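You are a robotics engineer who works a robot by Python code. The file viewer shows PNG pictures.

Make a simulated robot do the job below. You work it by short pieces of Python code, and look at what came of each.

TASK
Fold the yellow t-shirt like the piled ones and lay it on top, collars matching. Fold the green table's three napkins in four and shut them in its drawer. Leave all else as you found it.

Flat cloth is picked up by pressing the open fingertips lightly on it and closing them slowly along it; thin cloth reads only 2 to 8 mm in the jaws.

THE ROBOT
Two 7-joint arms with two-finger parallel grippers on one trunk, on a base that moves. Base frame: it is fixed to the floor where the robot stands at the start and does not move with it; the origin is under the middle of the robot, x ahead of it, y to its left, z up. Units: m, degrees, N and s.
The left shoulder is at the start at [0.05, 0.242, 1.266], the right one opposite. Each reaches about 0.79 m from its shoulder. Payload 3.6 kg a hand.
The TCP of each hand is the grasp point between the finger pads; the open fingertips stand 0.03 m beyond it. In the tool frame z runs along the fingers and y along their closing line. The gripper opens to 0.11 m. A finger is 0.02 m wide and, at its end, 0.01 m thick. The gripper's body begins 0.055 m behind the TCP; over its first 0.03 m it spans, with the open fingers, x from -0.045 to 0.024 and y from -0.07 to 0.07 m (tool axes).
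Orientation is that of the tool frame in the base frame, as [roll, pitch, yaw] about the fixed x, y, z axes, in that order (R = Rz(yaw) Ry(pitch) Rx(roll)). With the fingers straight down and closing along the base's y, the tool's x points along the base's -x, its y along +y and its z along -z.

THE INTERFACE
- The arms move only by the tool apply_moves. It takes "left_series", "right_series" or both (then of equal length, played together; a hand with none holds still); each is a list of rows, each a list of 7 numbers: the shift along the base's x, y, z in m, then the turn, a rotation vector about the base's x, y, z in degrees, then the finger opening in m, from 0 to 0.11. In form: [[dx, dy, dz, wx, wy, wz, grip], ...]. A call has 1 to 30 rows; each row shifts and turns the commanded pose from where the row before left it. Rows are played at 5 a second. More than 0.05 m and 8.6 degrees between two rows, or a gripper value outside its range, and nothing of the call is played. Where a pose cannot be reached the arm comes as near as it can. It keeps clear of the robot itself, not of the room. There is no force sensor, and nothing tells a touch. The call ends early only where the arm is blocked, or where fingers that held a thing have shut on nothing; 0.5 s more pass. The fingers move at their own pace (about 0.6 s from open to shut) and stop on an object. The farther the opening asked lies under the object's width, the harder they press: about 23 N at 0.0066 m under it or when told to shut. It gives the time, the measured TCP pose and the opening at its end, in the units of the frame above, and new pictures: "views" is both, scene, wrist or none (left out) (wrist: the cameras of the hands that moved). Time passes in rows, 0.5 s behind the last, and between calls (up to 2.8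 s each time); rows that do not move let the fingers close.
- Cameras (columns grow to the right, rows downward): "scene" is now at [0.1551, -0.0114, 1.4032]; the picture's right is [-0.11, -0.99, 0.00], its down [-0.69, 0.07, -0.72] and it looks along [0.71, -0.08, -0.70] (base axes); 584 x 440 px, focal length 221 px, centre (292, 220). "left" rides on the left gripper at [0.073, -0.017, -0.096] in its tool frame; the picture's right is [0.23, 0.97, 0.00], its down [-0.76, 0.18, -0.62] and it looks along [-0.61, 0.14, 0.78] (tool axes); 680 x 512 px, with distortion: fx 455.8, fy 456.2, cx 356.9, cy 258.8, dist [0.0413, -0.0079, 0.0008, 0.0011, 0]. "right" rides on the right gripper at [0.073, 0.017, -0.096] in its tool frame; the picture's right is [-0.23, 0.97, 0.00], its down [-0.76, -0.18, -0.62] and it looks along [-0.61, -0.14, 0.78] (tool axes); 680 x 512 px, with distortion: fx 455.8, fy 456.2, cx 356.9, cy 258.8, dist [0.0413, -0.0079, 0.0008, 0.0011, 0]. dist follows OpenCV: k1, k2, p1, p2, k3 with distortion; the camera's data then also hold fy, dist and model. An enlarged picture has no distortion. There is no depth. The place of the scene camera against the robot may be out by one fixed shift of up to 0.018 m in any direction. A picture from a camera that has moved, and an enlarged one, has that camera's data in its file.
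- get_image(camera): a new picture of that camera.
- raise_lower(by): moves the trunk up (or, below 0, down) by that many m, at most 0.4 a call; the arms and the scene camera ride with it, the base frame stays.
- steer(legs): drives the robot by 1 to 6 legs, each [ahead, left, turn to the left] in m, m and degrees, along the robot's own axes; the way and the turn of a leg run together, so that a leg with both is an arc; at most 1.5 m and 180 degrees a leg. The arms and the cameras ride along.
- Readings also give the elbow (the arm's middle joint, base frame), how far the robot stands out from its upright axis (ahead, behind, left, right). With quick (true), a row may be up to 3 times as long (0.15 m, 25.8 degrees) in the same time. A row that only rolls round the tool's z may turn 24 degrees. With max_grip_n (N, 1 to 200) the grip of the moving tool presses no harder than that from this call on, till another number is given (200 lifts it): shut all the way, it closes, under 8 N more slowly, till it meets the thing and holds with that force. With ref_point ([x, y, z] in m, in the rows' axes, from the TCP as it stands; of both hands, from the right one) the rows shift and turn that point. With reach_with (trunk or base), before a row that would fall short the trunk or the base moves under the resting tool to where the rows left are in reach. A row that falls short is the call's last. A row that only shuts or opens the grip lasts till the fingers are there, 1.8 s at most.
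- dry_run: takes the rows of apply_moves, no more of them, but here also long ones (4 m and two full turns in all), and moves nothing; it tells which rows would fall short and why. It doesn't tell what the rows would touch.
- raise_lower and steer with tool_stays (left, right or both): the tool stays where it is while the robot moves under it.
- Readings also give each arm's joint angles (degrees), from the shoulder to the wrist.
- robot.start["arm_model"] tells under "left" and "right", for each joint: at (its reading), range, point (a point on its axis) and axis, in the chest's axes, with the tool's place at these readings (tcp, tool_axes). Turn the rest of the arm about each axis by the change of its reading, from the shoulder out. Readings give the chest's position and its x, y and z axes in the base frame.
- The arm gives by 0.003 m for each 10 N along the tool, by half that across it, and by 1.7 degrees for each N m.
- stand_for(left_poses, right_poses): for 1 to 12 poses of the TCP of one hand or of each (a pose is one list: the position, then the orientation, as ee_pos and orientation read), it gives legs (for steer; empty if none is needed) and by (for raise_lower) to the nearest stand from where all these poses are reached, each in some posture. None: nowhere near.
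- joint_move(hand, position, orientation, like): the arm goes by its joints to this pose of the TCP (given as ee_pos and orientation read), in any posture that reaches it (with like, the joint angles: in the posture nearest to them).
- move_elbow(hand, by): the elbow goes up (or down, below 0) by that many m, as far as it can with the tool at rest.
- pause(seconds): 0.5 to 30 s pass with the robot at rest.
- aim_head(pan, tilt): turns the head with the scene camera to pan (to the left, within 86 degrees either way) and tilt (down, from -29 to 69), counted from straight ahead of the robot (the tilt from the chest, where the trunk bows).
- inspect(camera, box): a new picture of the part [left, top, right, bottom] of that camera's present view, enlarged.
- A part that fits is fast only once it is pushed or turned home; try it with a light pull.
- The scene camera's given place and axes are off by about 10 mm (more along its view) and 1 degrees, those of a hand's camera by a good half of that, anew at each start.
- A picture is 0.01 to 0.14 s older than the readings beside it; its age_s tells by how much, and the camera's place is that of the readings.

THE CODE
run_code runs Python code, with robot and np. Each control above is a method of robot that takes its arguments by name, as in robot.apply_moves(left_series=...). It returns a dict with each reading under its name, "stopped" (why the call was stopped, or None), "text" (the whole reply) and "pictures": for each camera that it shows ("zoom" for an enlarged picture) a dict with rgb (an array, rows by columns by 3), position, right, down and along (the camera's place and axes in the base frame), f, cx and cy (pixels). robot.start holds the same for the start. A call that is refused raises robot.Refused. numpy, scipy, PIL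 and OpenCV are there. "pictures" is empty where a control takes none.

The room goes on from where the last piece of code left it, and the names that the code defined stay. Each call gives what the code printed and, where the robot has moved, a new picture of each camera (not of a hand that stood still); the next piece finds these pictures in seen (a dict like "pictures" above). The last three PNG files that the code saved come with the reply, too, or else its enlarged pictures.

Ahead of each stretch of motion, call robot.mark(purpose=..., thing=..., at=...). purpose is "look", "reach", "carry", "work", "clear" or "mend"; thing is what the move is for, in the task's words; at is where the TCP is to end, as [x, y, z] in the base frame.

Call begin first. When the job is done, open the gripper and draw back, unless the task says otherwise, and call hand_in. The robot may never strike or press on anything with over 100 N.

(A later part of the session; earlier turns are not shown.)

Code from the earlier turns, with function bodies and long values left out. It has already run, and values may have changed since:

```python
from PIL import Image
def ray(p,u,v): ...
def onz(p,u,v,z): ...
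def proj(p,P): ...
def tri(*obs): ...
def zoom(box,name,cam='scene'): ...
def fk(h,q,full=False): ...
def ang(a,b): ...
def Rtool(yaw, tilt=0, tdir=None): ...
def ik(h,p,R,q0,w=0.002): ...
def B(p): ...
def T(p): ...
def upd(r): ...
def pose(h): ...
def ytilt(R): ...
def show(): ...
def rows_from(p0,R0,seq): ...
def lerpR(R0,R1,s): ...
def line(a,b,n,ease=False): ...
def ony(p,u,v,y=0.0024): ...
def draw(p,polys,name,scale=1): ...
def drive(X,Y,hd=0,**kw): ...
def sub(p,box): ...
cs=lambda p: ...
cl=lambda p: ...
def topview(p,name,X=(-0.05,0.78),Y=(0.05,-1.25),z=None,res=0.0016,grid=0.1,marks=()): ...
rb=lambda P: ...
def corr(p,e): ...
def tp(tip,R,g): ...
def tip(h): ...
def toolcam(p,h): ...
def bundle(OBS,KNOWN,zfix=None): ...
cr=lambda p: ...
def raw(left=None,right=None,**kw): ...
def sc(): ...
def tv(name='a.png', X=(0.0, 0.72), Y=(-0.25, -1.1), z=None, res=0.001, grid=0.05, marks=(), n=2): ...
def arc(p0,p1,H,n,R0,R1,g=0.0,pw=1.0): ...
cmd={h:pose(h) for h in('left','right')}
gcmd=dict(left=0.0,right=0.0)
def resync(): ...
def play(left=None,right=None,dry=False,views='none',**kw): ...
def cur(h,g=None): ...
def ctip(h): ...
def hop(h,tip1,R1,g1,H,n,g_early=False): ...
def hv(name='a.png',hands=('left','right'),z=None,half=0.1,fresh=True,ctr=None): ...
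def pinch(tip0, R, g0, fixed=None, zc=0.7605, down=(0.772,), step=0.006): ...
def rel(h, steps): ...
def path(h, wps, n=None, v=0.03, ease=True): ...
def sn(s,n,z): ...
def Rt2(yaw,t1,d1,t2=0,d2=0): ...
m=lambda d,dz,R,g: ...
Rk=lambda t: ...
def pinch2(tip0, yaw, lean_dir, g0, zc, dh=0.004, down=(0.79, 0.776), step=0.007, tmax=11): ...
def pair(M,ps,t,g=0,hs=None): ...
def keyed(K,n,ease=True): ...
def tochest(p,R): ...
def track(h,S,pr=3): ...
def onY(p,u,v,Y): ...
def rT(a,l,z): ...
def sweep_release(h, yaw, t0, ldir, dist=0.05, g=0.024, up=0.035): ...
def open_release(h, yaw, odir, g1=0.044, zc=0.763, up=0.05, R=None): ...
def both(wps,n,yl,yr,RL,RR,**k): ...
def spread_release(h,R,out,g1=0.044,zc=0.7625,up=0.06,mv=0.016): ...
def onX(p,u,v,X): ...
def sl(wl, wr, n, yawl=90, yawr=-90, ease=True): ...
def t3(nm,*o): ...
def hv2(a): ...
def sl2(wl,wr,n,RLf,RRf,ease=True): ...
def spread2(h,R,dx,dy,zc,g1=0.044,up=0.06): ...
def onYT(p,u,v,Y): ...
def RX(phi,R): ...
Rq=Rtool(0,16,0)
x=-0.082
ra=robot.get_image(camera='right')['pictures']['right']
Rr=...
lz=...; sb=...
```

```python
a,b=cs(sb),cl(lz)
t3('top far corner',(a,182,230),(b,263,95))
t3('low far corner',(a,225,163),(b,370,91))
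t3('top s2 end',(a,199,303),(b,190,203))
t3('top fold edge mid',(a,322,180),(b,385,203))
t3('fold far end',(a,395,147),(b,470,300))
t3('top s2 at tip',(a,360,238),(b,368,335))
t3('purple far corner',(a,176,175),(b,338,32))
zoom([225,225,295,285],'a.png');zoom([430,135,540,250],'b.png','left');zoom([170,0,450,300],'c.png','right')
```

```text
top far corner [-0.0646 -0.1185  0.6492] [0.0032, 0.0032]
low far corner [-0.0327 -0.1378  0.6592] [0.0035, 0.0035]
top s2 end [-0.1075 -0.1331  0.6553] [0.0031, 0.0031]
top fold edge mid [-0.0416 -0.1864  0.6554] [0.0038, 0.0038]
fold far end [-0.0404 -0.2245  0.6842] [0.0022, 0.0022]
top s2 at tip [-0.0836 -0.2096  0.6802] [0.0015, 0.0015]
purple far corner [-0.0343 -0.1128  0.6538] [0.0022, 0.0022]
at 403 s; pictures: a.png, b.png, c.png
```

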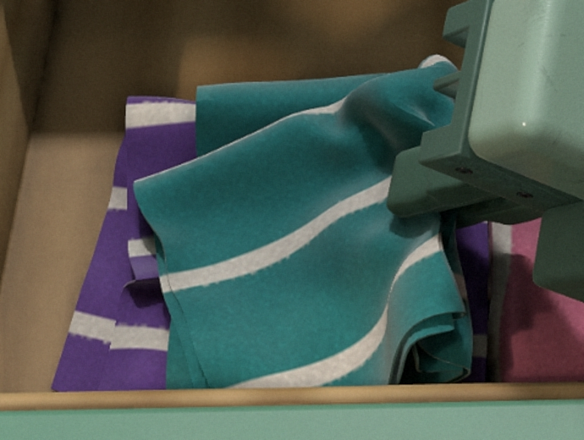

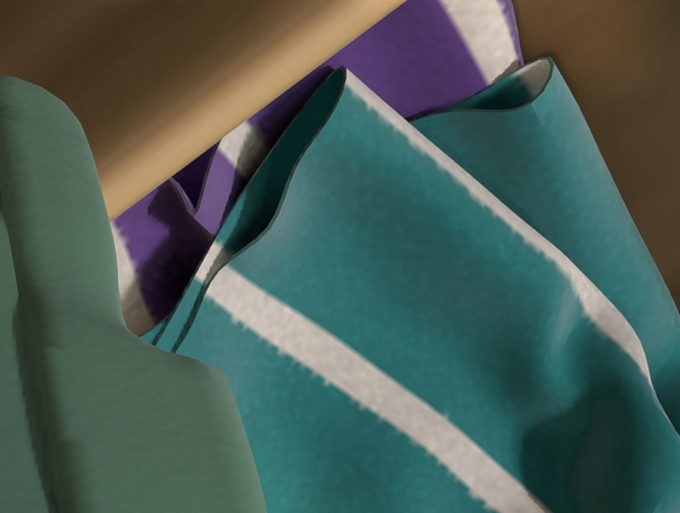

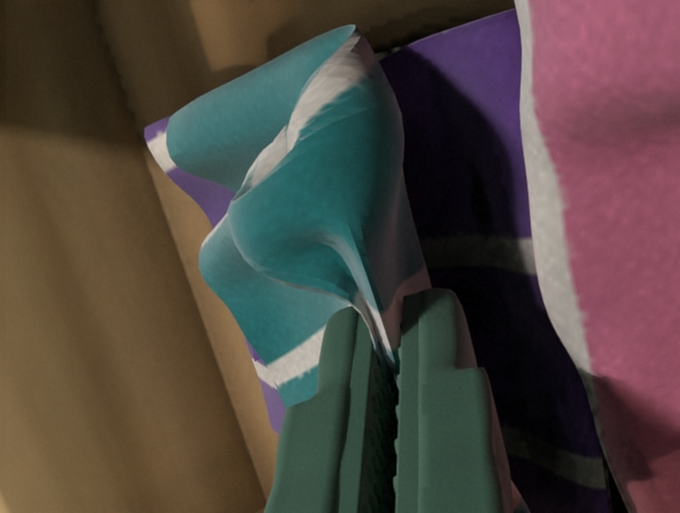

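```python
Ry=Rtool(90,20,90);yc=-0.25
Rr=path('right',[([-0.082,-0.20,0.72],RX(28,Rq),0),([-0.078,-0.19,0.80],RX(12,Rtool(10,17,10)),0),([-0.055,-0.22,0.89],Rtool(50,19,50),0),([0.02,yc,0.895],Ry,0)],n=19,ease=False)
ext=[tp([0.03,yc,0.85],Ry,0),tp([0.07,yc,0.785],Ry,0)]
play(right=Rr+ext,dry=True)
Rc=Rtool(90,68,0)
Ld=[tp([-0.08,-0.2,0.81],Rc,0.04),tp([0.005,yc,0.767],Rc,0.04),tp([0.02,yc,0.9],Rtool(90,30,0),0),tp([0.02,yc,1.01],Rtool(80,5,0),0),tp([-0.085,-0.24,0.95],Rtool(0,5,0),0),tp([-0.09,-0.24,0.88],Rtool(0,5,0),0),tp([-0.09,-0.11,0.76],Rtool(0,5,0),0),tp([-0.09,-0.21,0.672],RX(35,Rtool(0,6,0)),0)]
play(left=Ld,dry=True)
```

```text
long rows right_series (np.float64(0.0763216876123687), np.float64(5.860267046446181))
every row is in reach
long rows left_series (np.float64(0.2533374049034554), np.float64(80.00000000000003))
left hand would fall short: row 1, 8 (row 1: joint 4 at its end (1 is at the shoulder); short by 0.228 m and 59.0 degrees; the last pose is in reach with the trunk moved by -0.1 m; with reach_with the robot looks for a place from which the rows are in reach)
at 403 s; pictures: scene
```

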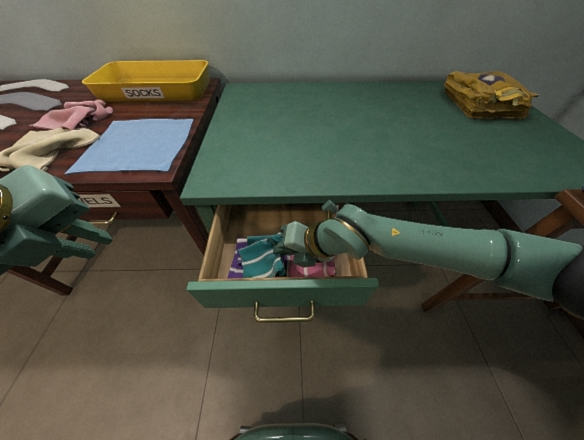

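```python
def seq_ok(h,poses):
    return play(**{h:poses},dry=True)
base_=[Rr[6],Rr[12],Rr[-1],tp([0.07,yc,0.785],Ry,0.02),tp([0.06,yc,0.85],Ry,0.02)]
for yw,tl_ in ((90,68),(90,60)):
    Rc=Rtool(yw,tl_,0)
    seq_ok('right',base_+[tp([-0.02,yc,0.84],Rtool(yw,35,20),0.04),tp([-0.06,yc,0.80],Rc,0.04),tp([0.005,yc,0.767],Rc,0.04),tp([0.02,yc,0.9],Rtool(80,30,0),0),tp([0.02,yc,1.01],Rtool(50,8,0),0),tp([-0.085,-0.24,0.97],Rtool(0,5,0),0),tp([-0.09,-0.24,0.88],Rtool(0,5,0),0),tp([-0.09,-0.11,0.76],Rtool(0,5,0),0),tp([-0.09,-0.21,0.672],RX(35,Rtool(0,6,0)),0)])
```

```text
long rows right_series (np.float64(0.1769180601295413), np.float64(50.08414353745865))
right hand would fall short: row 7, 8 (row 7: joint 2, 3, 5 at its end (1 is at the shoulder); short by 0.005 m and 2.0 degrees; another posture of the arm reaches the last pose; with reach_with the robot looks for a place from which the rows are in reach)
long rows right_series (np.float64(0.1769180601295413), np.float64(50.08414353745865))
every row is in reach
at 403 s; pictures: scene
```

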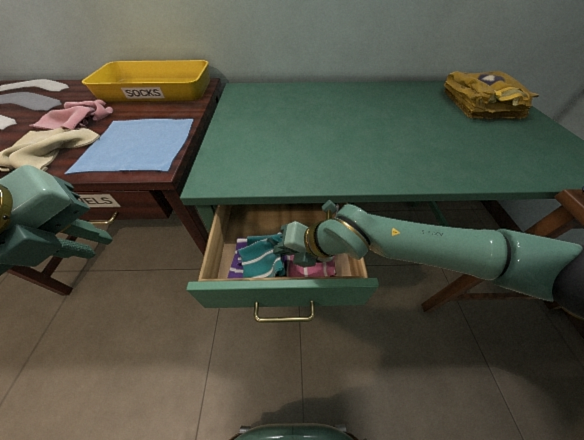

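```python
yc=-0.32
Rr=path('right',[([-0.082,-0.19,0.715],RX(30,Rq),0),([-0.08,-0.17,0.79],RX(14,Rtool(5,17,5)),0),([-0.06,-0.24,0.885],Rtool(48,19,48),0),([0.015,yc,0.895],Ry,0)],n=19,ease=False)
if play(right=Rr,dry=True):
    robot.mark(purpose='mend',thing='teal napkin',at=list(B([0.07,yc,0.785])))
    play(right=Rr);show();sb=zoom([260,80,380,200],'a.png');sa=zoom([215,205,365,300],'b.png')
```

```text
every row is in reach
t 407.1 stopped None | robot T [-0.6285 -0.2484] -0.2 chest T [-0.5208 -0.248   1.0487] bow 17.3 trunk [-0.162, 0.601] [0.7, 0.32, 0.6, 0.4]
left tcp [-0.1904  0.0296  0.8885] tip [-0.1803  0.0295  0.8603] (np.float64(46.6), np.float64(19.8), np.float64(-1.0)) grip 0.0176 q [97.8, 73.9, -73.5, 142.2, 110.4, -107.8, -33.2] elbow [-0.3878  0.2859  1.033 ]
right tcp [ 0.0143 -0.3313  0.9232] tip [ 0.0143 -0.3209  0.8951] (np.float64(90.2), np.float64(20.3), np.float64(90.0)) grip 0.0035 q [116.6, 22.5, -95.1, 68.7, -94.7, 92.3, -73.2] elbow [-0.2084 -0.5831  1.089 ]
at 407 s; pictures: scene, right, a.png, b.png
```

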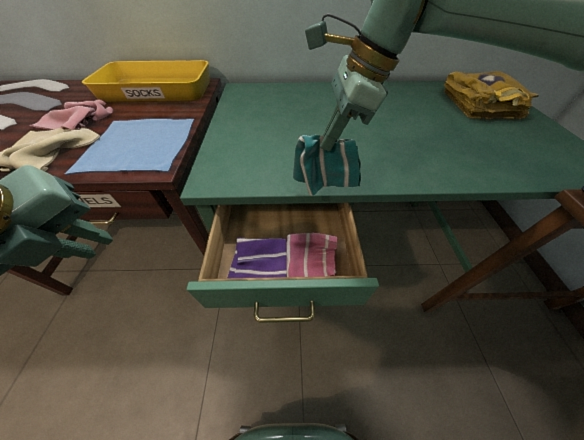

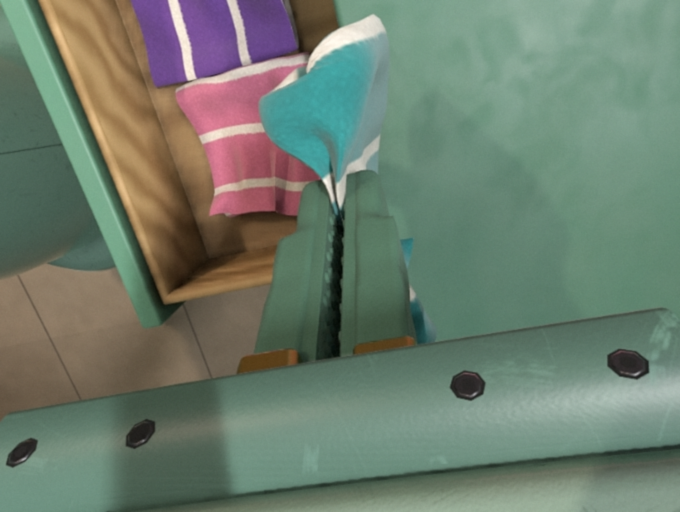

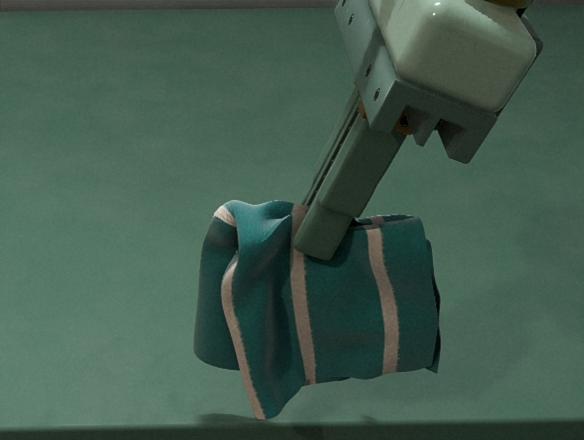

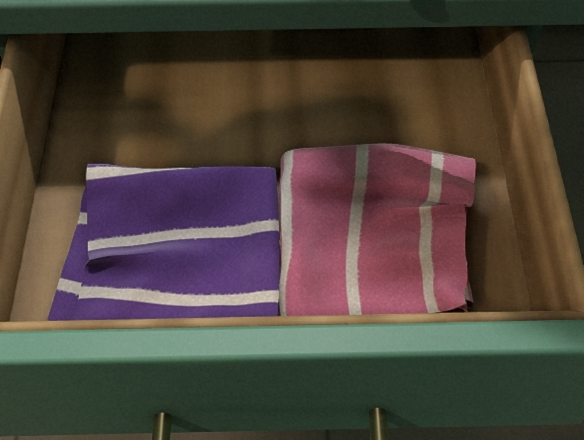

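```python
la=robot.get_image(camera='left')['pictures']['left'];Image.fromarray(la['rgb']).save('a.png')
print(proj(cl(la),[B([0.015,yc,0.8]),B([0.015,yc,0.763])]))
ra=robot.get_image(camera='right')['pictures']['right']
print(proj(cr(ra),[B([0.04,yc+0.05,0.8]),B([0.04,yc,0.8]),B([0.04,yc-0.06,0.8]),B([-0.01,yc+0.05,0.8]),B([-0.01,yc,0.8]),B([-0.01,yc-0.06,0.8])]))
for X_ in (-0.03,-0.01,0.01,0.04): print(X_,[onX(cs(sb),*uv,X_).round(3) for uv in ((263,417),(310,384),(392,374),(436,372),(198,358))])
```

```text
[[784.1347 345.7389]
 [734.6524 317.8652]]
[[390.5251  48.0903]
 [409.4306 151.0878]
 [429.3113 257.4982]
 [292.9618  73.4852]
 [317.7703 171.6377]
 [343.5079 273.5702]]
-0.03 [array([-0.03 , -0.297,  0.814]), array([-0.03 , -0.32 ,  0.838]), array([-0.03 , -0.363,  0.845]), array([-0.03 , -0.387,  0.846]), array([-0.03 , -0.26 ,  0.857])]
-0.01 [array([-0.01 , -0.3  ,  0.794]), array([-0.01 , -0.325,  0.82 ]), array([-0.01 , -0.37 ,  0.827]), array([-0.01 , -0.395,  0.828]), array([-0.01 , -0.261,  0.84 ])]
0.01 [array([ 0.01 , -0.302,  0.774]), array([ 0.01 , -0.329,  0.801]), array([ 0.01 , -0.377,  0.808]), array([ 0.01 , -0.403,  0.81 ]), array([ 0.01 , -0.261,  0.823])]
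0.04 [array([ 0.04 , -0.307,  0.744]), array([ 0.04 , -0.335,  0.774]), array([ 0.04 , -0.388,  0.781]), array([ 0.04 , -0.416,  0.783]), array([ 0.04 , -0.262,  0.797])]
at 409 s; pictures: a.png
```

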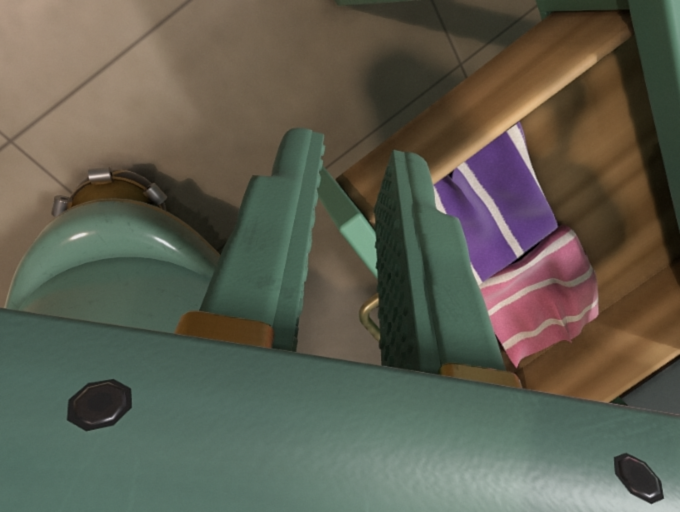

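```python
Rr=path('right',[([0.005,yc,0.875],Ry,0),([0.005,yc,0.855],Ry,0),([0.014,yc,0.835],Ry,0)],n=5)
play(right=Rr);sb=zoom([270,130,380,230],'a.png');zoom([230,0,520,330],'b.png','right')
```

```text
at 411 s; pictures: scene, right, a.png, b.png
```

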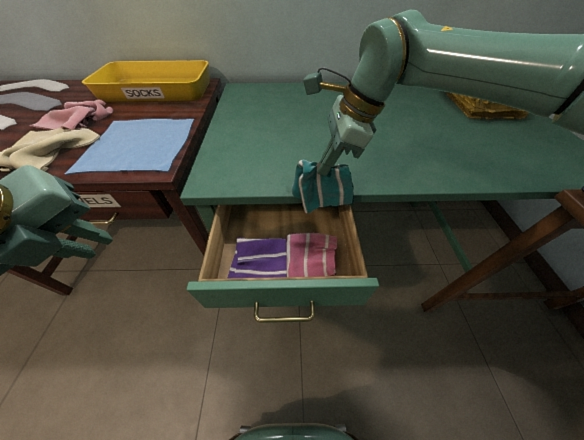

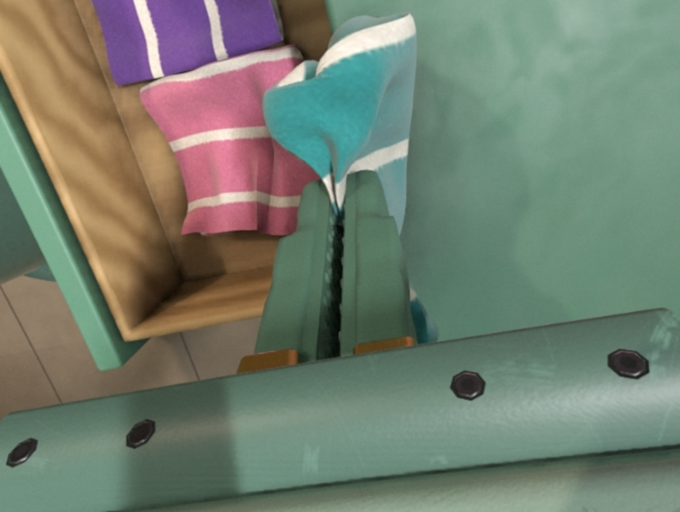

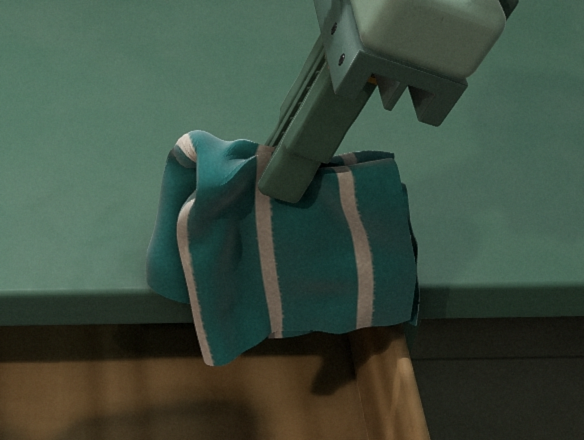

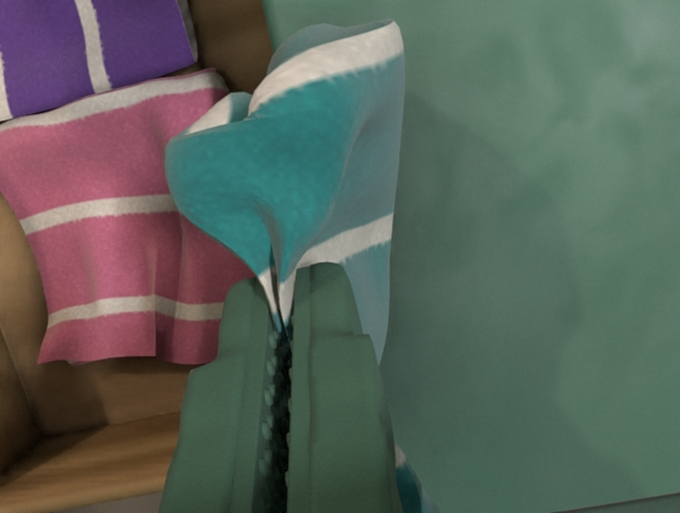

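```python
Rr=path('right',[([0.028,yc,0.812],Ry,0),([0.047,yc,0.793],Ry,0),([0.066,yc,0.781],Ry,0)],n=6)
play(right=Rr);sb=zoom([270,140,380,230],'a.png');rz=zoom([100,0,480,330],'b.png','right')
```

```text
at 414 s; pictures: scene, right, a.png, b.png
```

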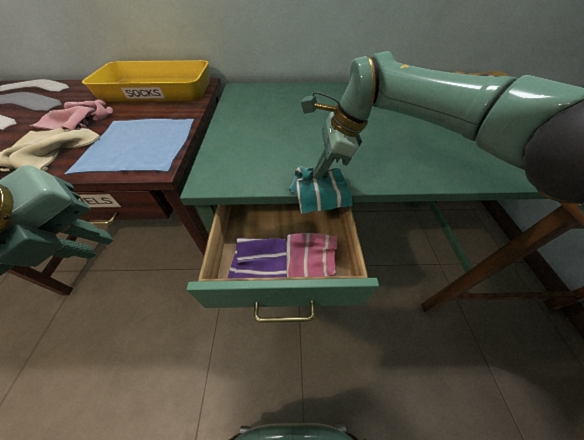

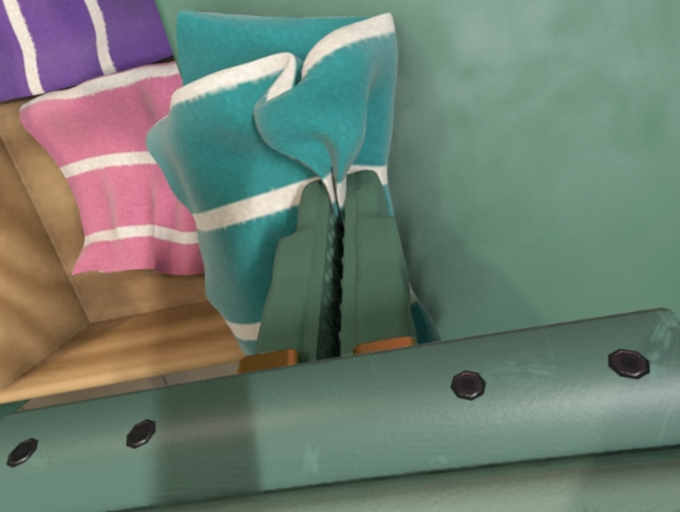

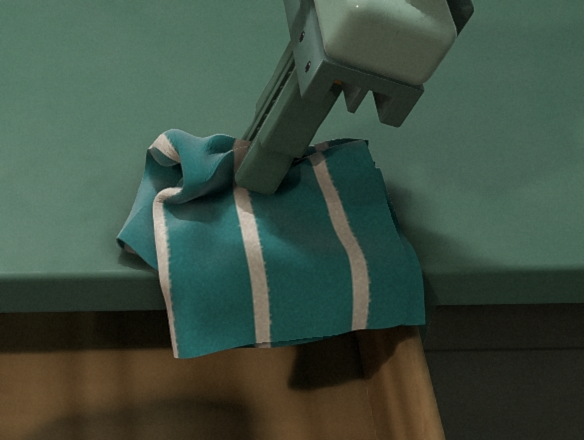

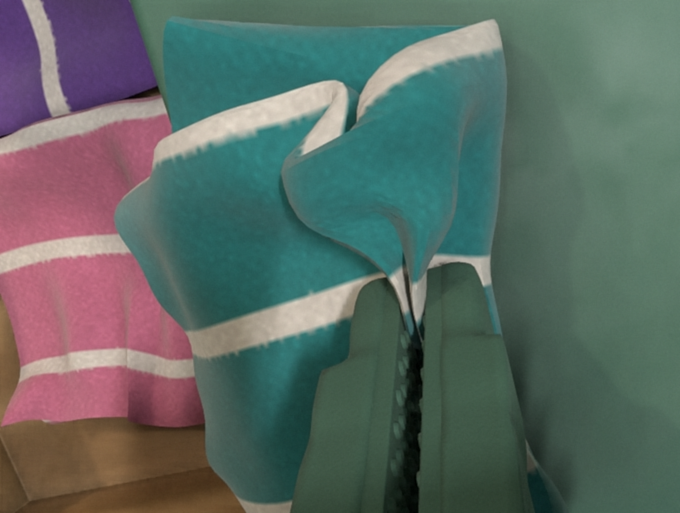

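```python
play(right=path('right',[([0.084,yc,0.779],Ry,0)],n=3));sb=zoom([275,150,370,225],'a.png');rz=zoom([60,0,420,380],'b.png','right')
```

```text
at 415 s; pictures: scene, right, a.png, b.png
```

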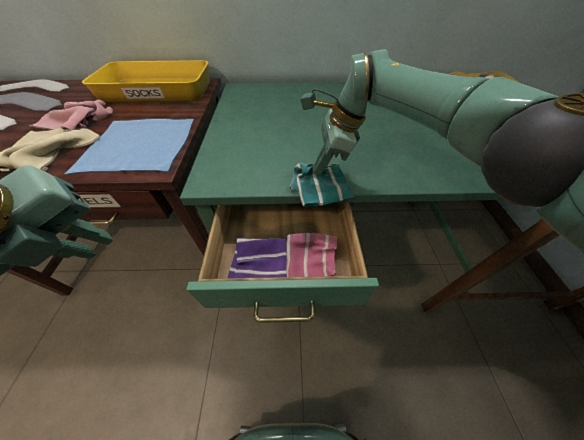

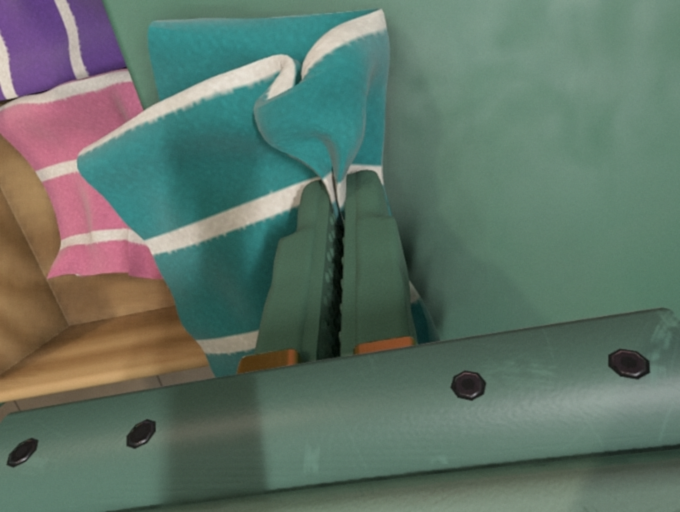

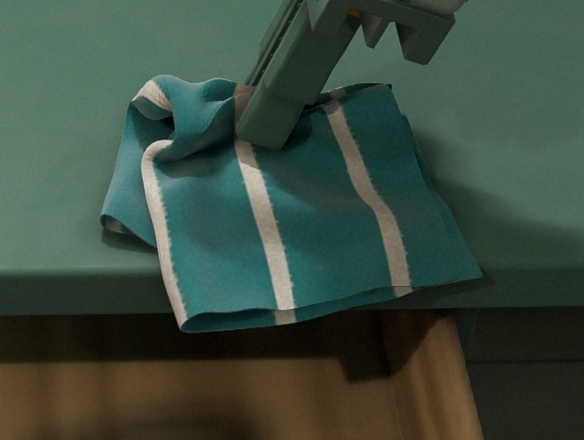

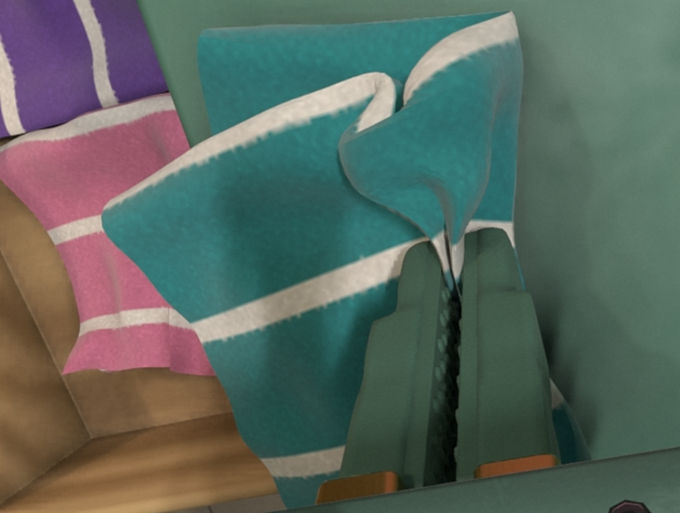

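```python
a,b=cs(sb),cr(rz)
e0=t3('fold corner',(a,181,330),(b,101,215))
e2=t3('s2 top',(a,285,309),(b,197,332))
e1=t3('s1 top',(a,401,286),(b,270,467))
t3('low corner',(a,102,222),(b,200,32))
print('inner s2',onYT(a,286,323,e2[1]).round(4),onX(a,286,323,e2[0]).round(4),'open corner',T(onz(a,483,277,0.768)).round(4))
print('table edge by right cam',T(onz(b,150,45,0.763)).round(4),T(onz(b,188,140,0.763)).round(4))
```

```text
fold corner [-0.0161 -0.2852  0.7599] [0.0032, 0.0032]
s2 top [-0.003  -0.3257  0.7574] [0.0016, 0.0016]
s1 top [ 0.0059 -0.3726  0.7608] [0.0015, 0.0015]
low corner [ 0.0341 -0.2528  0.7702] [0.001, 0.001]
inner s2 [-0.0012 -0.3257  0.7469] [-0.003  -0.3253  0.7488] open corner [ 0.0026 -0.4017  0.768 ]
table edge by right cam [ 0.0169 -0.2518  0.763 ] [ 0.018  -0.2755  0.763 ]
at 415 s; pictures: none, as the robot has not moved
```

```python
t=ctip('right');ax=-Ry[:,2]
Rc=Rtool(95,60,5);nrm=np.array([0.5*np.cos(np.radians(5)),0.5*np.sin(np.radians(5)),0.866]);yk=-0.338
def lowf(x,z,g): return np.array([x,yk+(x-0.01)*0.087,z])+nrm*g/2
rel_=[tp(t+[0,0,0.001],Ry,0.016),tp(t+0.015*ax,Ry,0.018),tp(t+0.04*ax,Ry,0.018)]
bak=(cmd['right'],gcmd['right']);cmd['right']=rel_[-1][:2];gcmd['right']=0.018
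Rr=rel_+path('right',[([0.04,-0.345,0.842],Rtool(92,24,45),0.03),([-0.015,-0.342,0.815],Rtool(94,45,12),0.05),(lowf(-0.032,0.748,0.06),Rc,0.06)],n=12,ease=False)
cmd['right'],gcmd['right']=bak
ext=[tp(lowf(0.008,0.735,0.06),Rc,0.06),tp(lowf(0.016,0.77,0.003),Rc,0)]
if play(right=Rr+ext,dry=True):
    robot.mark(purpose='mend',thing='teal napkin',at=list(B([0.017,yk,0.771])))
    play(right=Rr);show();sb=zoom([275,150,370,235],'a.png');ra=robot.get_image(camera='right')['pictures']['right']
```

```text
right hand would fall short: row 13, 14, 15 (row 13: joint 3, 5 at its end (1 is at the shoulder); short by 0.006 m and 2.0 degrees; another posture of the arm reaches the last pose; with reach_with the robot looks for a place from which the rows are in reach)
at 415 s; pictures: scene
```

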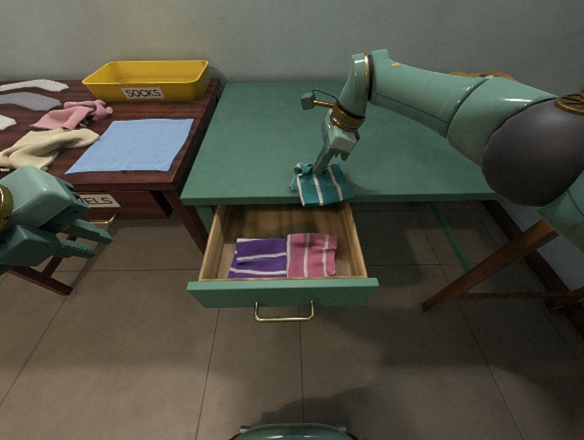

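```python
def build(hd_,tl_):
    global Rc,nrm,hdc
    hdc=hd_;Rc=Rtool(90+hd_,tl_,hd_);c_=np.cos(np.radians(tl_));nrm=np.array([c_*np.cos(np.radians(hd_)),c_*np.sin(np.radians(hd_)),np.sin(np.radians(tl_))])
    bak=(cmd['right'],gcmd['right']);cmd['right']=rel_[-1][:2];gcmd['right']=0.018
    S=rel_+path('right',[([0.04,-0.345,0.842],Rtool(92,24,50),0.03),([-0.008,-0.342,0.815],Rtool(90+hd_*0.7,tl_-15,hd_+8),0.05),(lowf(-0.024,0.747,0.06),Rc,0.06)],n=12,ease=False)
    cmd['right'],gcmd['right']=bak;return S
def lowf(x,z,g): return np.array([x,yk+(x-0.01)*np.tan(np.radians(hdc)),z])+nrm*g/2
for hd_,tl_ in ((11,58),(14,58),(11,54),(14,54),(14,50)):
    Rr=build(hd_,tl_);ext=[tp(lowf(0.007,0.735,0.06),Rc,0.06),tp(lowf(0.016,0.77,0.003),Rc,0)]
    print(hd_,tl_,end=' ')
    if play(right=Rr+ext,dry=True): break
```

```text
11 58 right hand would fall short: row 13, 14, 15 (row 13: joint 5 at its end (1 is at the shoulder); short by 0.005 m and 2.0 degrees; another posture of the arm reaches the last pose; with reach_with the robot looks for a place from which the rows are in reach)
14 58 right hand would fall short: row 13, 14, 15 (row 13: joint 5 at its end (1 is at the shoulder); short by 0.006 m and 2.0 degrees; another posture of the arm reaches the last pose; with reach_with the robot looks for a place from which the rows are in reach)
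11 54 right hand would fall short: row 14, 15 (row 14: joint 5 at its end (1 is at the shoulder); short by 0.011 m and 4.0 degrees; another posture of the arm reaches the last pose; with reach_with the robot looks for a place from which the rows are in reach)
14 54 right hand would fall short: row 14, 15 (row 14: joint 5 at its end (1 is at the shoulder); short by 0.012 m and 4.0 degrees; another posture of the arm reaches the last pose; with reach_with the robot looks for a place from which the rows are in reach)
14 50 right hand would fall short: row 15 (row 15: joint 5 at its end (1 is at the shoulder); short by 0.016 m and 5.0 degrees; another posture of the arm reaches the last pose; with reach_with the robot looks for a place from which the rows are in reach)
at 415 s; pictures: scene
```

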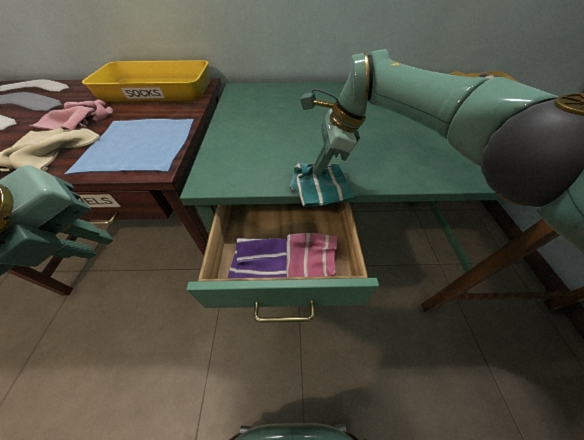

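```python
def build(hd_,tl_,xb):
    global Rc,nrm,hdc
    hdc=hd_;Rc=Rtool(90+hd_,tl_,hd_);c_=np.cos(np.radians(tl_));nrm=np.array([c_*np.cos(np.radians(hd_)),c_*np.sin(np.radians(hd_)),np.sin(np.radians(tl_))])
    bak=(cmd['right'],gcmd['right']);cmd['right']=rel_[-1][:2];gcmd['right']=0.018
    S=rel_+path('right',[([0.045,-0.345,0.842],Rtool(91,24,45),0.03),([0.002,-0.342,0.815],Rtool(90+hd_*0.7,tl_-10,hd_+4),0.05),(lowf(xb,0.748,0.06),Rc,0.06)],n=12,ease=False)
    cmd['right'],gcmd['right']=bak;return S
for hd_,tl_,xb in ((5,56,-0.016),(0,56,-0.016),(5,50,-0.016),(0,50,-0.016),(-6,54,-0.016)):
    Rr=build(hd_,tl_,xb);ext=[tp(lowf(0.007,0.735,0.06),Rc,0.06),tp(lowf(0.016,0.77,0.003),Rc,0)]
    print(hd_,tl_,end=' ')
    if play(right=Rr+ext,dry=True): break
print(track('right',Rr+ext,pr=2))
```

```text
5 56 right hand would fall short: row 15 (row 15: joint 3, 5 at its end (1 is at the shoulder); short by 0.026 m and 6.0 degrees; another posture of the arm reaches the last pose; with reach_with the robot looks for a place from which the rows are in reach)
0 56 right hand would fall short: row 15 (row 15: joint 3, 5 at its end (1 is at the shoulder); short by 0.021 m and 4.0 degrees; another posture of the arm reaches the last pose; with reach_with the robot looks for a place from which the rows are in reach)
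5 50 right hand would fall short: row 15 (row 15: joint 3, 5 at its end (1 is at the shoulder); short by 0.008 m and 1.0 degrees; another posture of the arm reaches the last pose; with reach_with the robot looks for a place from which the rows are in reach)
0 50 every row is in reach
right 0 [103.   4. -97.  27. -93.  90. -97.] 0.0 0.0
right 2 [107.   7. -97.  32. -93.  94. -96.] 0.0 0.0
right 4 [ 110.   22.  -96.   65. -101.   81.  -73.] 0.0 0.0
right 6 [ 111.   30.  -96.   83. -111.   73.  -57.] 0.0 0.0
right 8 [ 113.   32.  -99.   96. -126.   73.  -41.] 0.0 0.0
right 10 [ 113.   32. -104.  106. -142.   76.  -28.] 0.0 0.0
right 12 [ 113.   29. -109.  110. -158.   82.  -18.] 0.0 0.0
right 14 [ 129.    8. -142.  110. -164.   68.   24.] 0.0 0.0
right 16 [ 128.    9. -142.  107. -163.   66.   23.] 0.0 0.0
[0.    0.002]
at 415 s; pictures: scene
```

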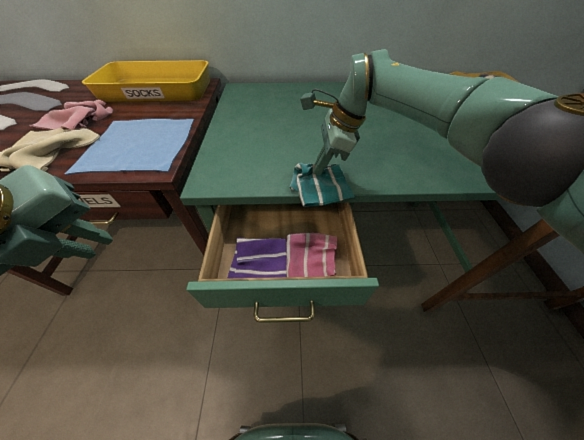

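```python
hdc=6;tl_=60;Rc=Rtool(90+hdc,tl_,hdc);c_=np.cos(np.radians(tl_));nrm=np.array([c_*np.cos(np.radians(hdc)),c_*np.sin(np.radians(hdc)),np.sin(np.radians(tl_))])
L=path('left',[([-0.09,-0.12,0.85],Rtool(70,35,2),0.04),([-0.035,-0.28,0.80],Rtool(90,53,5),0.058),(lowf(-0.028,0.748,0.06),Rc,0.06)],n=16)
ext=[tp(lowf(0.008,0.735,0.06),Rc,0.06),tp(lowf(0.016,0.77,0.003),Rc,0),tp([0.03,-0.33,0.88],Rtool(85,30,0),0),tp([0.03,-0.31,1.0],Rtool(60,8,0),0),tp([-0.06,-0.26,1.0],Rtool(10,5,0),0),tp([-0.09,-0.24,0.89],Rtool(0,5,0),0),tp([-0.09,-0.11,0.76],Rtool(0,5,0),0)]
for ph in (28,22,15):
    print(ph,end=' ');play(left=L+ext+[tp([-0.09,-0.22,0.67],RX(ph,Rtool(0,8,0)),0)],dry=True)
print(track('left',L+ext,pr=3))
```

```text
28 long rows left_series (np.float64(0.18384776310850234), np.float64(50.084143537458644))
left hand would fall short: row 20 (row 20: joint 2 at its end (1 is at the shoulder); short by 0.009 m and 2.0 degrees; another posture of the arm reaches the last pose; with reach_with the robot looks for a place from which the rows are in reach)
22 long rows left_series (np.float64(0.18384776310850234), np.float64(50.084143537458644))
left hand would fall short: row 20 (row 20: joint 2 at its end (1 is at the shoulder); short by 0.009 m and 2.0 degrees; another posture of the arm reaches the last pose; with reach_with the robot looks for a place from which the rows are in reach)
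15 long rows left_series (np.float64(0.18384776310850234), np.float64(50.084143537458644))
left hand would fall short: row 20 (row 20: joint 2 at its end (1 is at the shoulder); short by 0.009 m and 2.0 degrees; another posture of the arm reaches the last pose; with reach_with the robot looks for a place from which the rows are in reach)
left 0 [  98.   71.  -74.  142.  108. -109.  -28.] 0.0 0.0
left 3 [  99.   56.  -78.  138.  100. -112.   -7.] 0.0 0.0
left 6 [  99.   38.  -84.  129.   90. -118.   18.] 0.0 0.0
left 9 [  95.   20.  -90.  117.   75. -122.   36.] 0.0 0.0
left 12 [  90.    4.  -94.   99.   60. -121.   46.] 0.0 0.0
left 15 [  88.   -7.  -99.   82.   50. -114.   50.] 0.0 0.0
left 18 [ 101.   -6.  -75.   67.   86. -112.   10.] 0.0 0.0
left 21 [ 110.   13.  -82.   91.  130. -121.  -60.] 0.0 0.0
left 22 [  91.   35.  -81.  105.  108. -111.  -75.] 0.0 0.0
[0.0019 2.093 ]
at 415 s; pictures: scene
```

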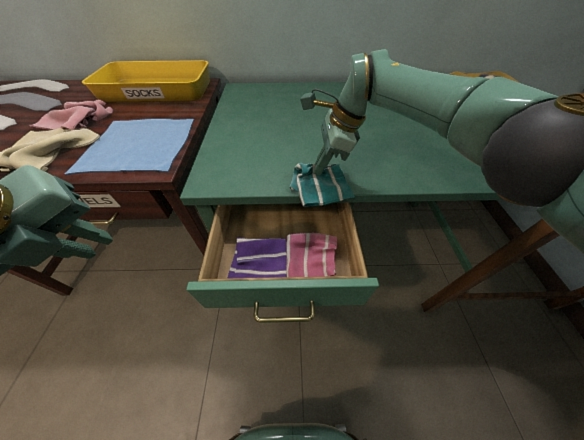

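```python
bak=(cmd['right'],gcmd['right']);cmd['right']=rel_[-1][:2];gcmd['right']=0.018
Rr=rel_+path('right',[([0.06,-0.40,0.86],Rtool(80,18,80),0.018),([-0.06,-0.56,0.88],Rtool(30,15,40),0.01)],n=12,ease=False)
cmd['right'],gcmd['right']=bak
L2=[(cmd['left'][0],cmd['left'][1],gcmd['left'])]*2+L
if play(left=L2,right=Rr,dry=True):
    robot.mark(purpose='mend',thing='teal napkin',at=list(B([0.017,yk,0.771])))
    play(left=L2,right=Rr);show();sb=zoom([275,150,370,235],'a.png');la=robot.get_image(camera='left')['pictures']['left']
```

```text
every row is in reach
t 419.5 stopped None | robot T [-0.6285 -0.2484] -0.2 chest T [-0.5208 -0.2482  1.0487] bow 17.3 trunk [-0.162, 0.601] [0.64, 0.32, 0.3, 0.58]
left tcp [-0.0391 -0.3431  0.7886] tip [-0.0132 -0.3404  0.7736] (np.float64(95.8), np.float64(60.1), np.float64(6.0)) grip 0.0594 q [87.7, -7.3, -99.1, 82.7, 50.0, -114.5, 49.7] elbow [-0.2153 -0.0759  0.9359]
right tcp [-0.0665 -0.565   0.9091] tip [-0.0605 -0.56    0.8801] (np.float64(29.7), np.float64(15.1), np.float64(40.0)) grip 0.0103 q [121.1, 64.0, -98.5, 104.2, -110.6, 92.2, -17.8] elbow [-0.3448 -0.7576  1.0778]
at 420 s; pictures: scene, right, left, a.png
```

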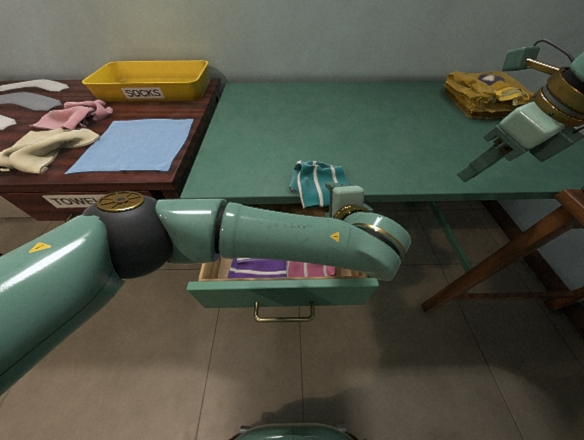

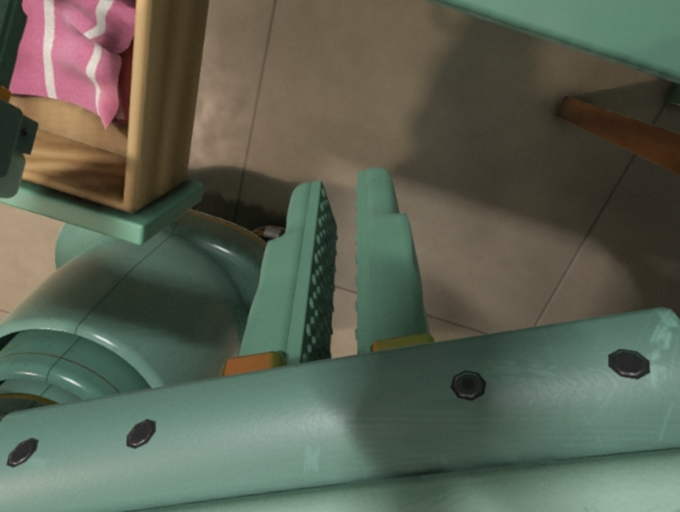

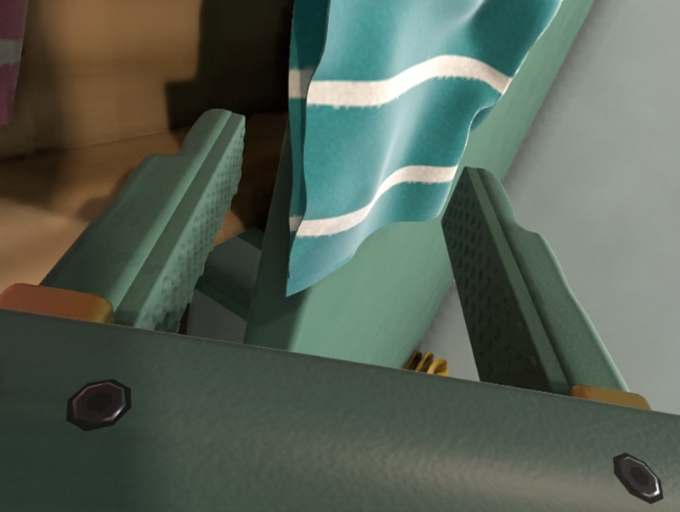

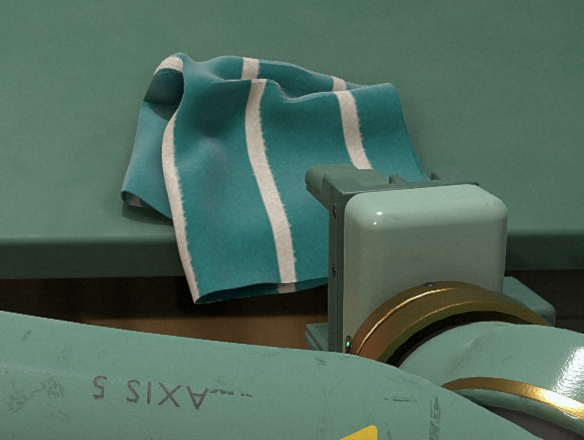

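```python
a,b=cs(sb),cl(la)
e2=t3('s2 top',(a,288,283),(b,308,92));ei=t3('s2 inner',(a,287,293),(b,289,83))
print('by Y',onYT(b,308,92,e2[1]).round(4),onYT(b,289,83,e2[1]).round(4),onYT(b,303,228,e2[1]-0.047).round(4),onYT(b,290,224,e2[1]-0.047).round(4))
print('edge top',T(onz(b,292,345,0.762)).round(4),'edge bottom',T(onz(b,247,335,0.739)).round(4),T(onz(b,284,160,0.739)).round(4))
print('P_l now',(tip('left')-nrm*0.03).round(4))
```

```text
s2 top [-0.0015 -0.3279  0.7477] [0.0016, 0.0016]
s2 inner [-0.0008 -0.3282  0.74  ] [0.0015, 0.0015]
by Y [-0.0069 -0.3279  0.7503] [-0.0068 -0.3279  0.7433] [ 0.0008 -0.3749  0.7557] [-0.0011 -0.3749  0.7513]
edge top [ 0.0062 -0.4335  0.762 ] edge bottom [ 0.0064 -0.4443  0.739 ] [ 0.006  -0.3571  0.739 ]
P_l now [-0.0281 -0.342   0.7477]
at 420 s; pictures: none, as the robot has not moved
```

```python
tl_=70;Rc=Rtool(90+hdc,tl_,hdc);c_=np.cos(np.radians(tl_));nrm=np.array([c_*np.cos(np.radians(hdc)),c_*np.sin(np.radians(hdc)),np.sin(np.radians(tl_))])
L=path('left',[(lowf(-0.022,0.734,0.07),Rc,0.07)],n=3)+[tp(lowf(-0.008,0.730,0.07),Rc,0.07),tp(lowf(0.003,0.729,0.07),Rc,0.07),tp(lowf(0.003,0.734,0.07),Rc,0.07),tp(lowf(0.001,0.742,0.06),Rc,0.06),tp(lowf(-0.002,0.751,0.05),Rc,0.05),tp(lowf(-0.002,0.760,0.04),Rc,0.04),tp(lowf(0.004,0.766,0.032),Rc,0.032)]
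if play(left=L,dry=True):
    play(left=L);show();zoom([200,0,500,300],'a.png','left');zoom([275,150,370,235],'b.png')
```

```text
every row is in reach
t 421.9 stopped None | robot T [-0.6285 -0.2484] -0.2 chest T [-0.5206 -0.2482  1.0483] bow 17.4 trunk [-0.162, 0.601] [0.65, 0.32, 0.3, 0.58]
left tcp [-0.0192 -0.3403  0.7911] tip [ 0.0088 -0.3375  0.7808] (np.float64(95.8), np.float64(69.9), np.float64(6.0)) grip 0.0321 q [88.3, -8.4, -104.4, 78.7, 41.3, -112.4, 53.0] elbow [-0.2165 -0.0807  0.937 ]
right tcp [-0.0665 -0.565   0.9091] tip [-0.0605 -0.56    0.8801] (np.float64(29.7), np.float64(15.1), np.float64(40.0)) grip 0.0103 q [121.2, 64.0, -98.5, 104.2, -110.6, 92.3, -17.8] elbow [-0.3448 -0.7587  1.0782]
at 422 s; pictures: scene, left, a.png, b.png
```

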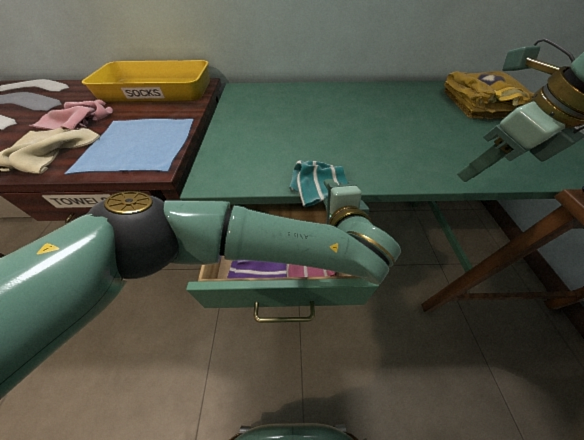

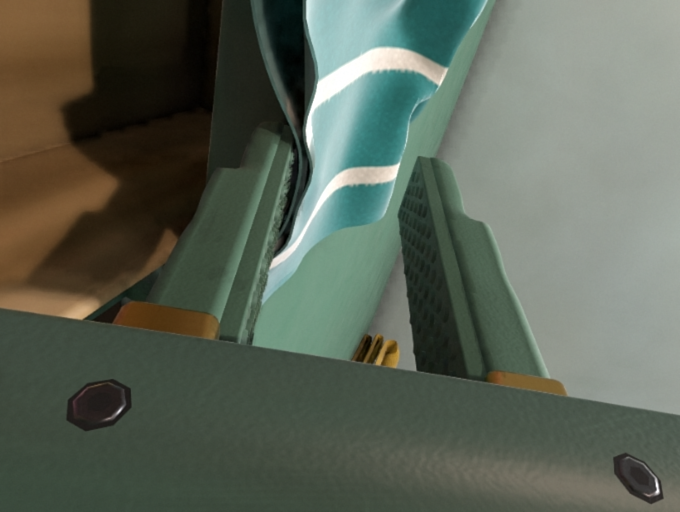

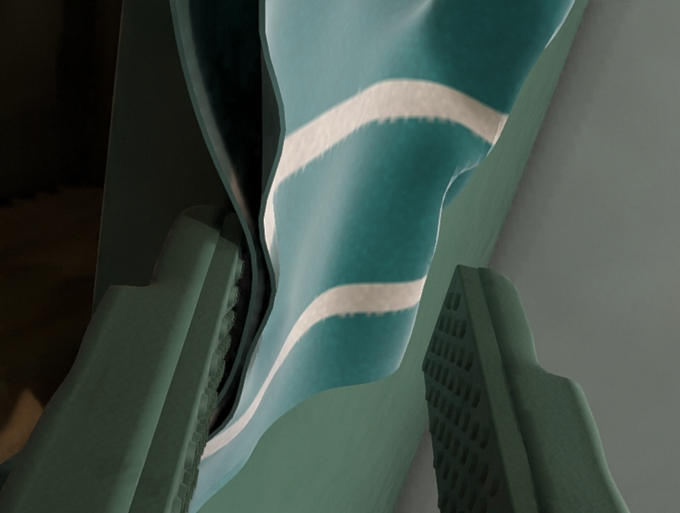

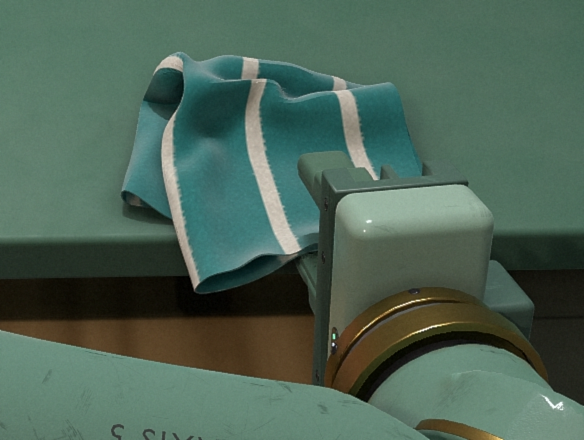

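```python
L=[tp(lowf(0.010,0.771,0.03),Rc,0.03),tp(lowf(0.017,0.7735,0.024),Rc,0.024),tp(lowf(0.017,0.7745,0.013),Rc,0.012),tp(lowf(0.017,0.7745,0.004),Rc,0),tp(lowf(0.017,0.7745,0.004),Rc,0)]
play(left=L);show();zoom([200,0,500,300],'a.png','left');zoom([275,150,370,235],'b.png')
```

```text
t 423.1 stopped None | robot T [-0.6285 -0.2484] -0.2 chest T [-0.5207 -0.2483  1.0483] bow 17.4 trunk [-0.162, 0.601] [0.65, 0.32, 0.3, 0.58]
left tcp [-0.0109 -0.3399  0.7866] tip [ 0.0171 -0.337   0.7763] (np.float64(95.9), np.float64(69.9), np.float64(6.0)) grip 0.0022 q [88.3, -8.7, -104.9, 76.5, 40.2, -109.7, 51.9] elbow [-0.2169 -0.0827  0.9371]
right tcp [-0.0665 -0.565   0.909 ] tip [-0.0605 -0.56    0.88  ] (np.float64(29.7), np.float64(15.1), np.float64(40.0)) grip 0.0103 q [121.2, 64.0, -98.5, 104.2, -110.6, 92.3, -17.8] elbow [-0.3446 -0.7576  1.0778]
at 423 s; pictures: scene, left, a.png, b.png
```

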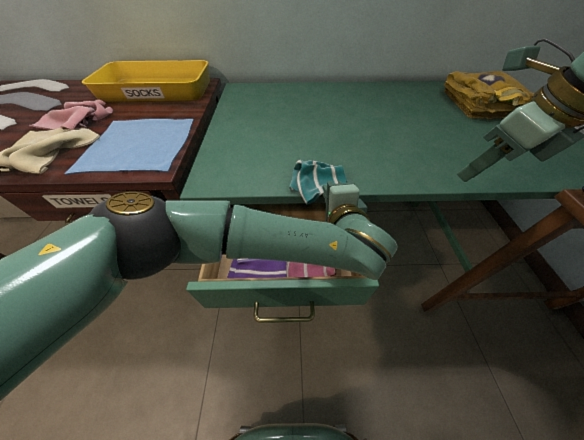

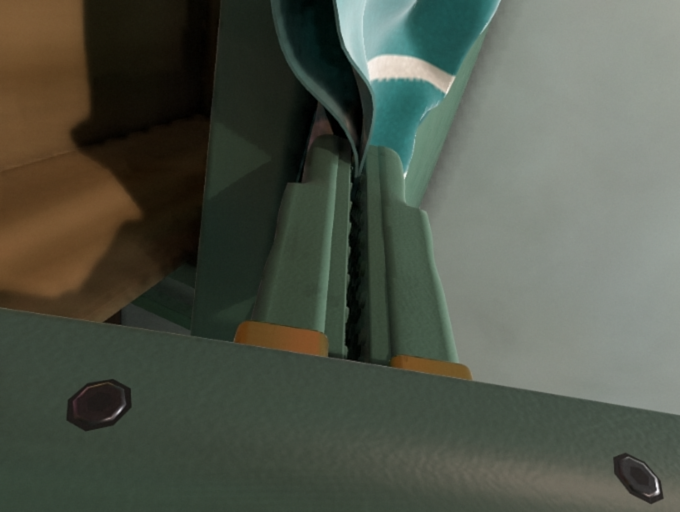

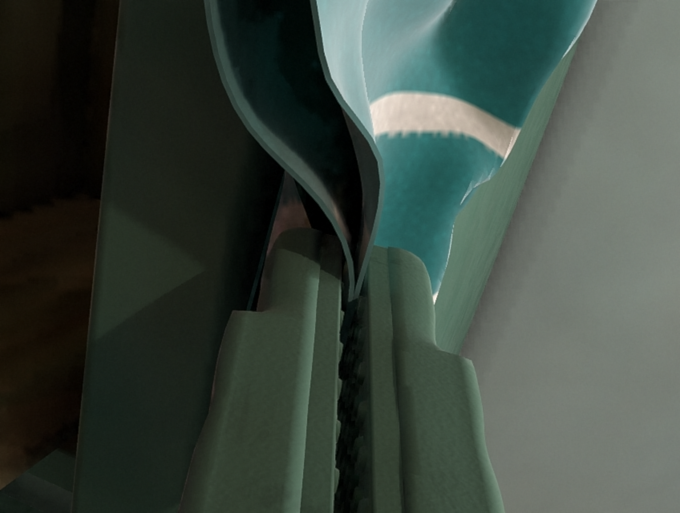

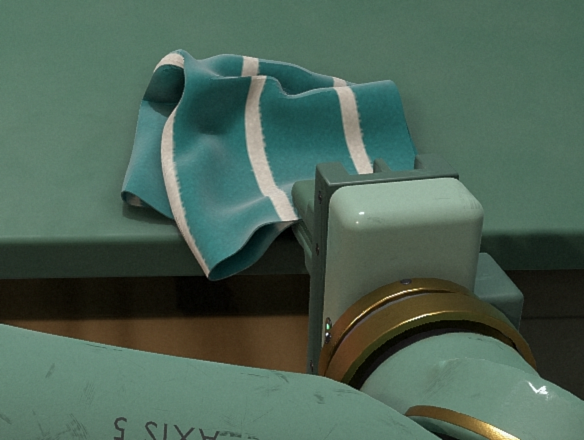

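```python
L=path('left',[([0.035,-0.335,0.85],Rtool(96,52,6),0),([0.035,-0.32,0.94],Rtool(92,32,0),0),([0.01,-0.295,1.015],Rtool(75,17,-10),0),([-0.05,-0.265,1.02],Rtool(35,8,-10),0),([-0.09,-0.245,0.985],Rtool(0,4,0),0)],n=24,ease=False)
if play(left=L,dry=True):
    robot.mark(purpose='work',thing='teal napkin',at=list(B([-0.09,-0.245,0.985])))
    play(left=L);robot.pause(seconds=0.5) if False else None;show();sb=zoom([215,70,365,290],'a.png')
```

```text
every row is in reach
t 428.3 stopped None | robot T [-0.6285 -0.2484] -0.2 chest T [-0.5212 -0.2481  1.0494] bow 17.3 trunk [-0.162, 0.601] [0.64, 0.32, 0.33, 0.58]
left tcp [-0.0919 -0.2445  1.0148] tip [-0.0898 -0.2445  0.9849] (np.float64(0.1), np.float64(4.0), np.float64(0.0)) grip 0.0024 q [117.3, 8.8, -73.3, 82.6, 146.7, -138.5, -51.5] elbow [-0.1955  0.0132  1.1069]
right tcp [-0.0665 -0.565   0.9093] tip [-0.0605 -0.5599  0.8803] (np.float64(29.7), np.float64(15.1), np.float64(40.0)) grip 0.0103 q [121.0, 64.0, -98.6, 104.1, -110.6, 92.1, -17.8] elbow [-0.3446 -0.7576  1.0778]
at 428 s; pictures: scene, left, a.png
```

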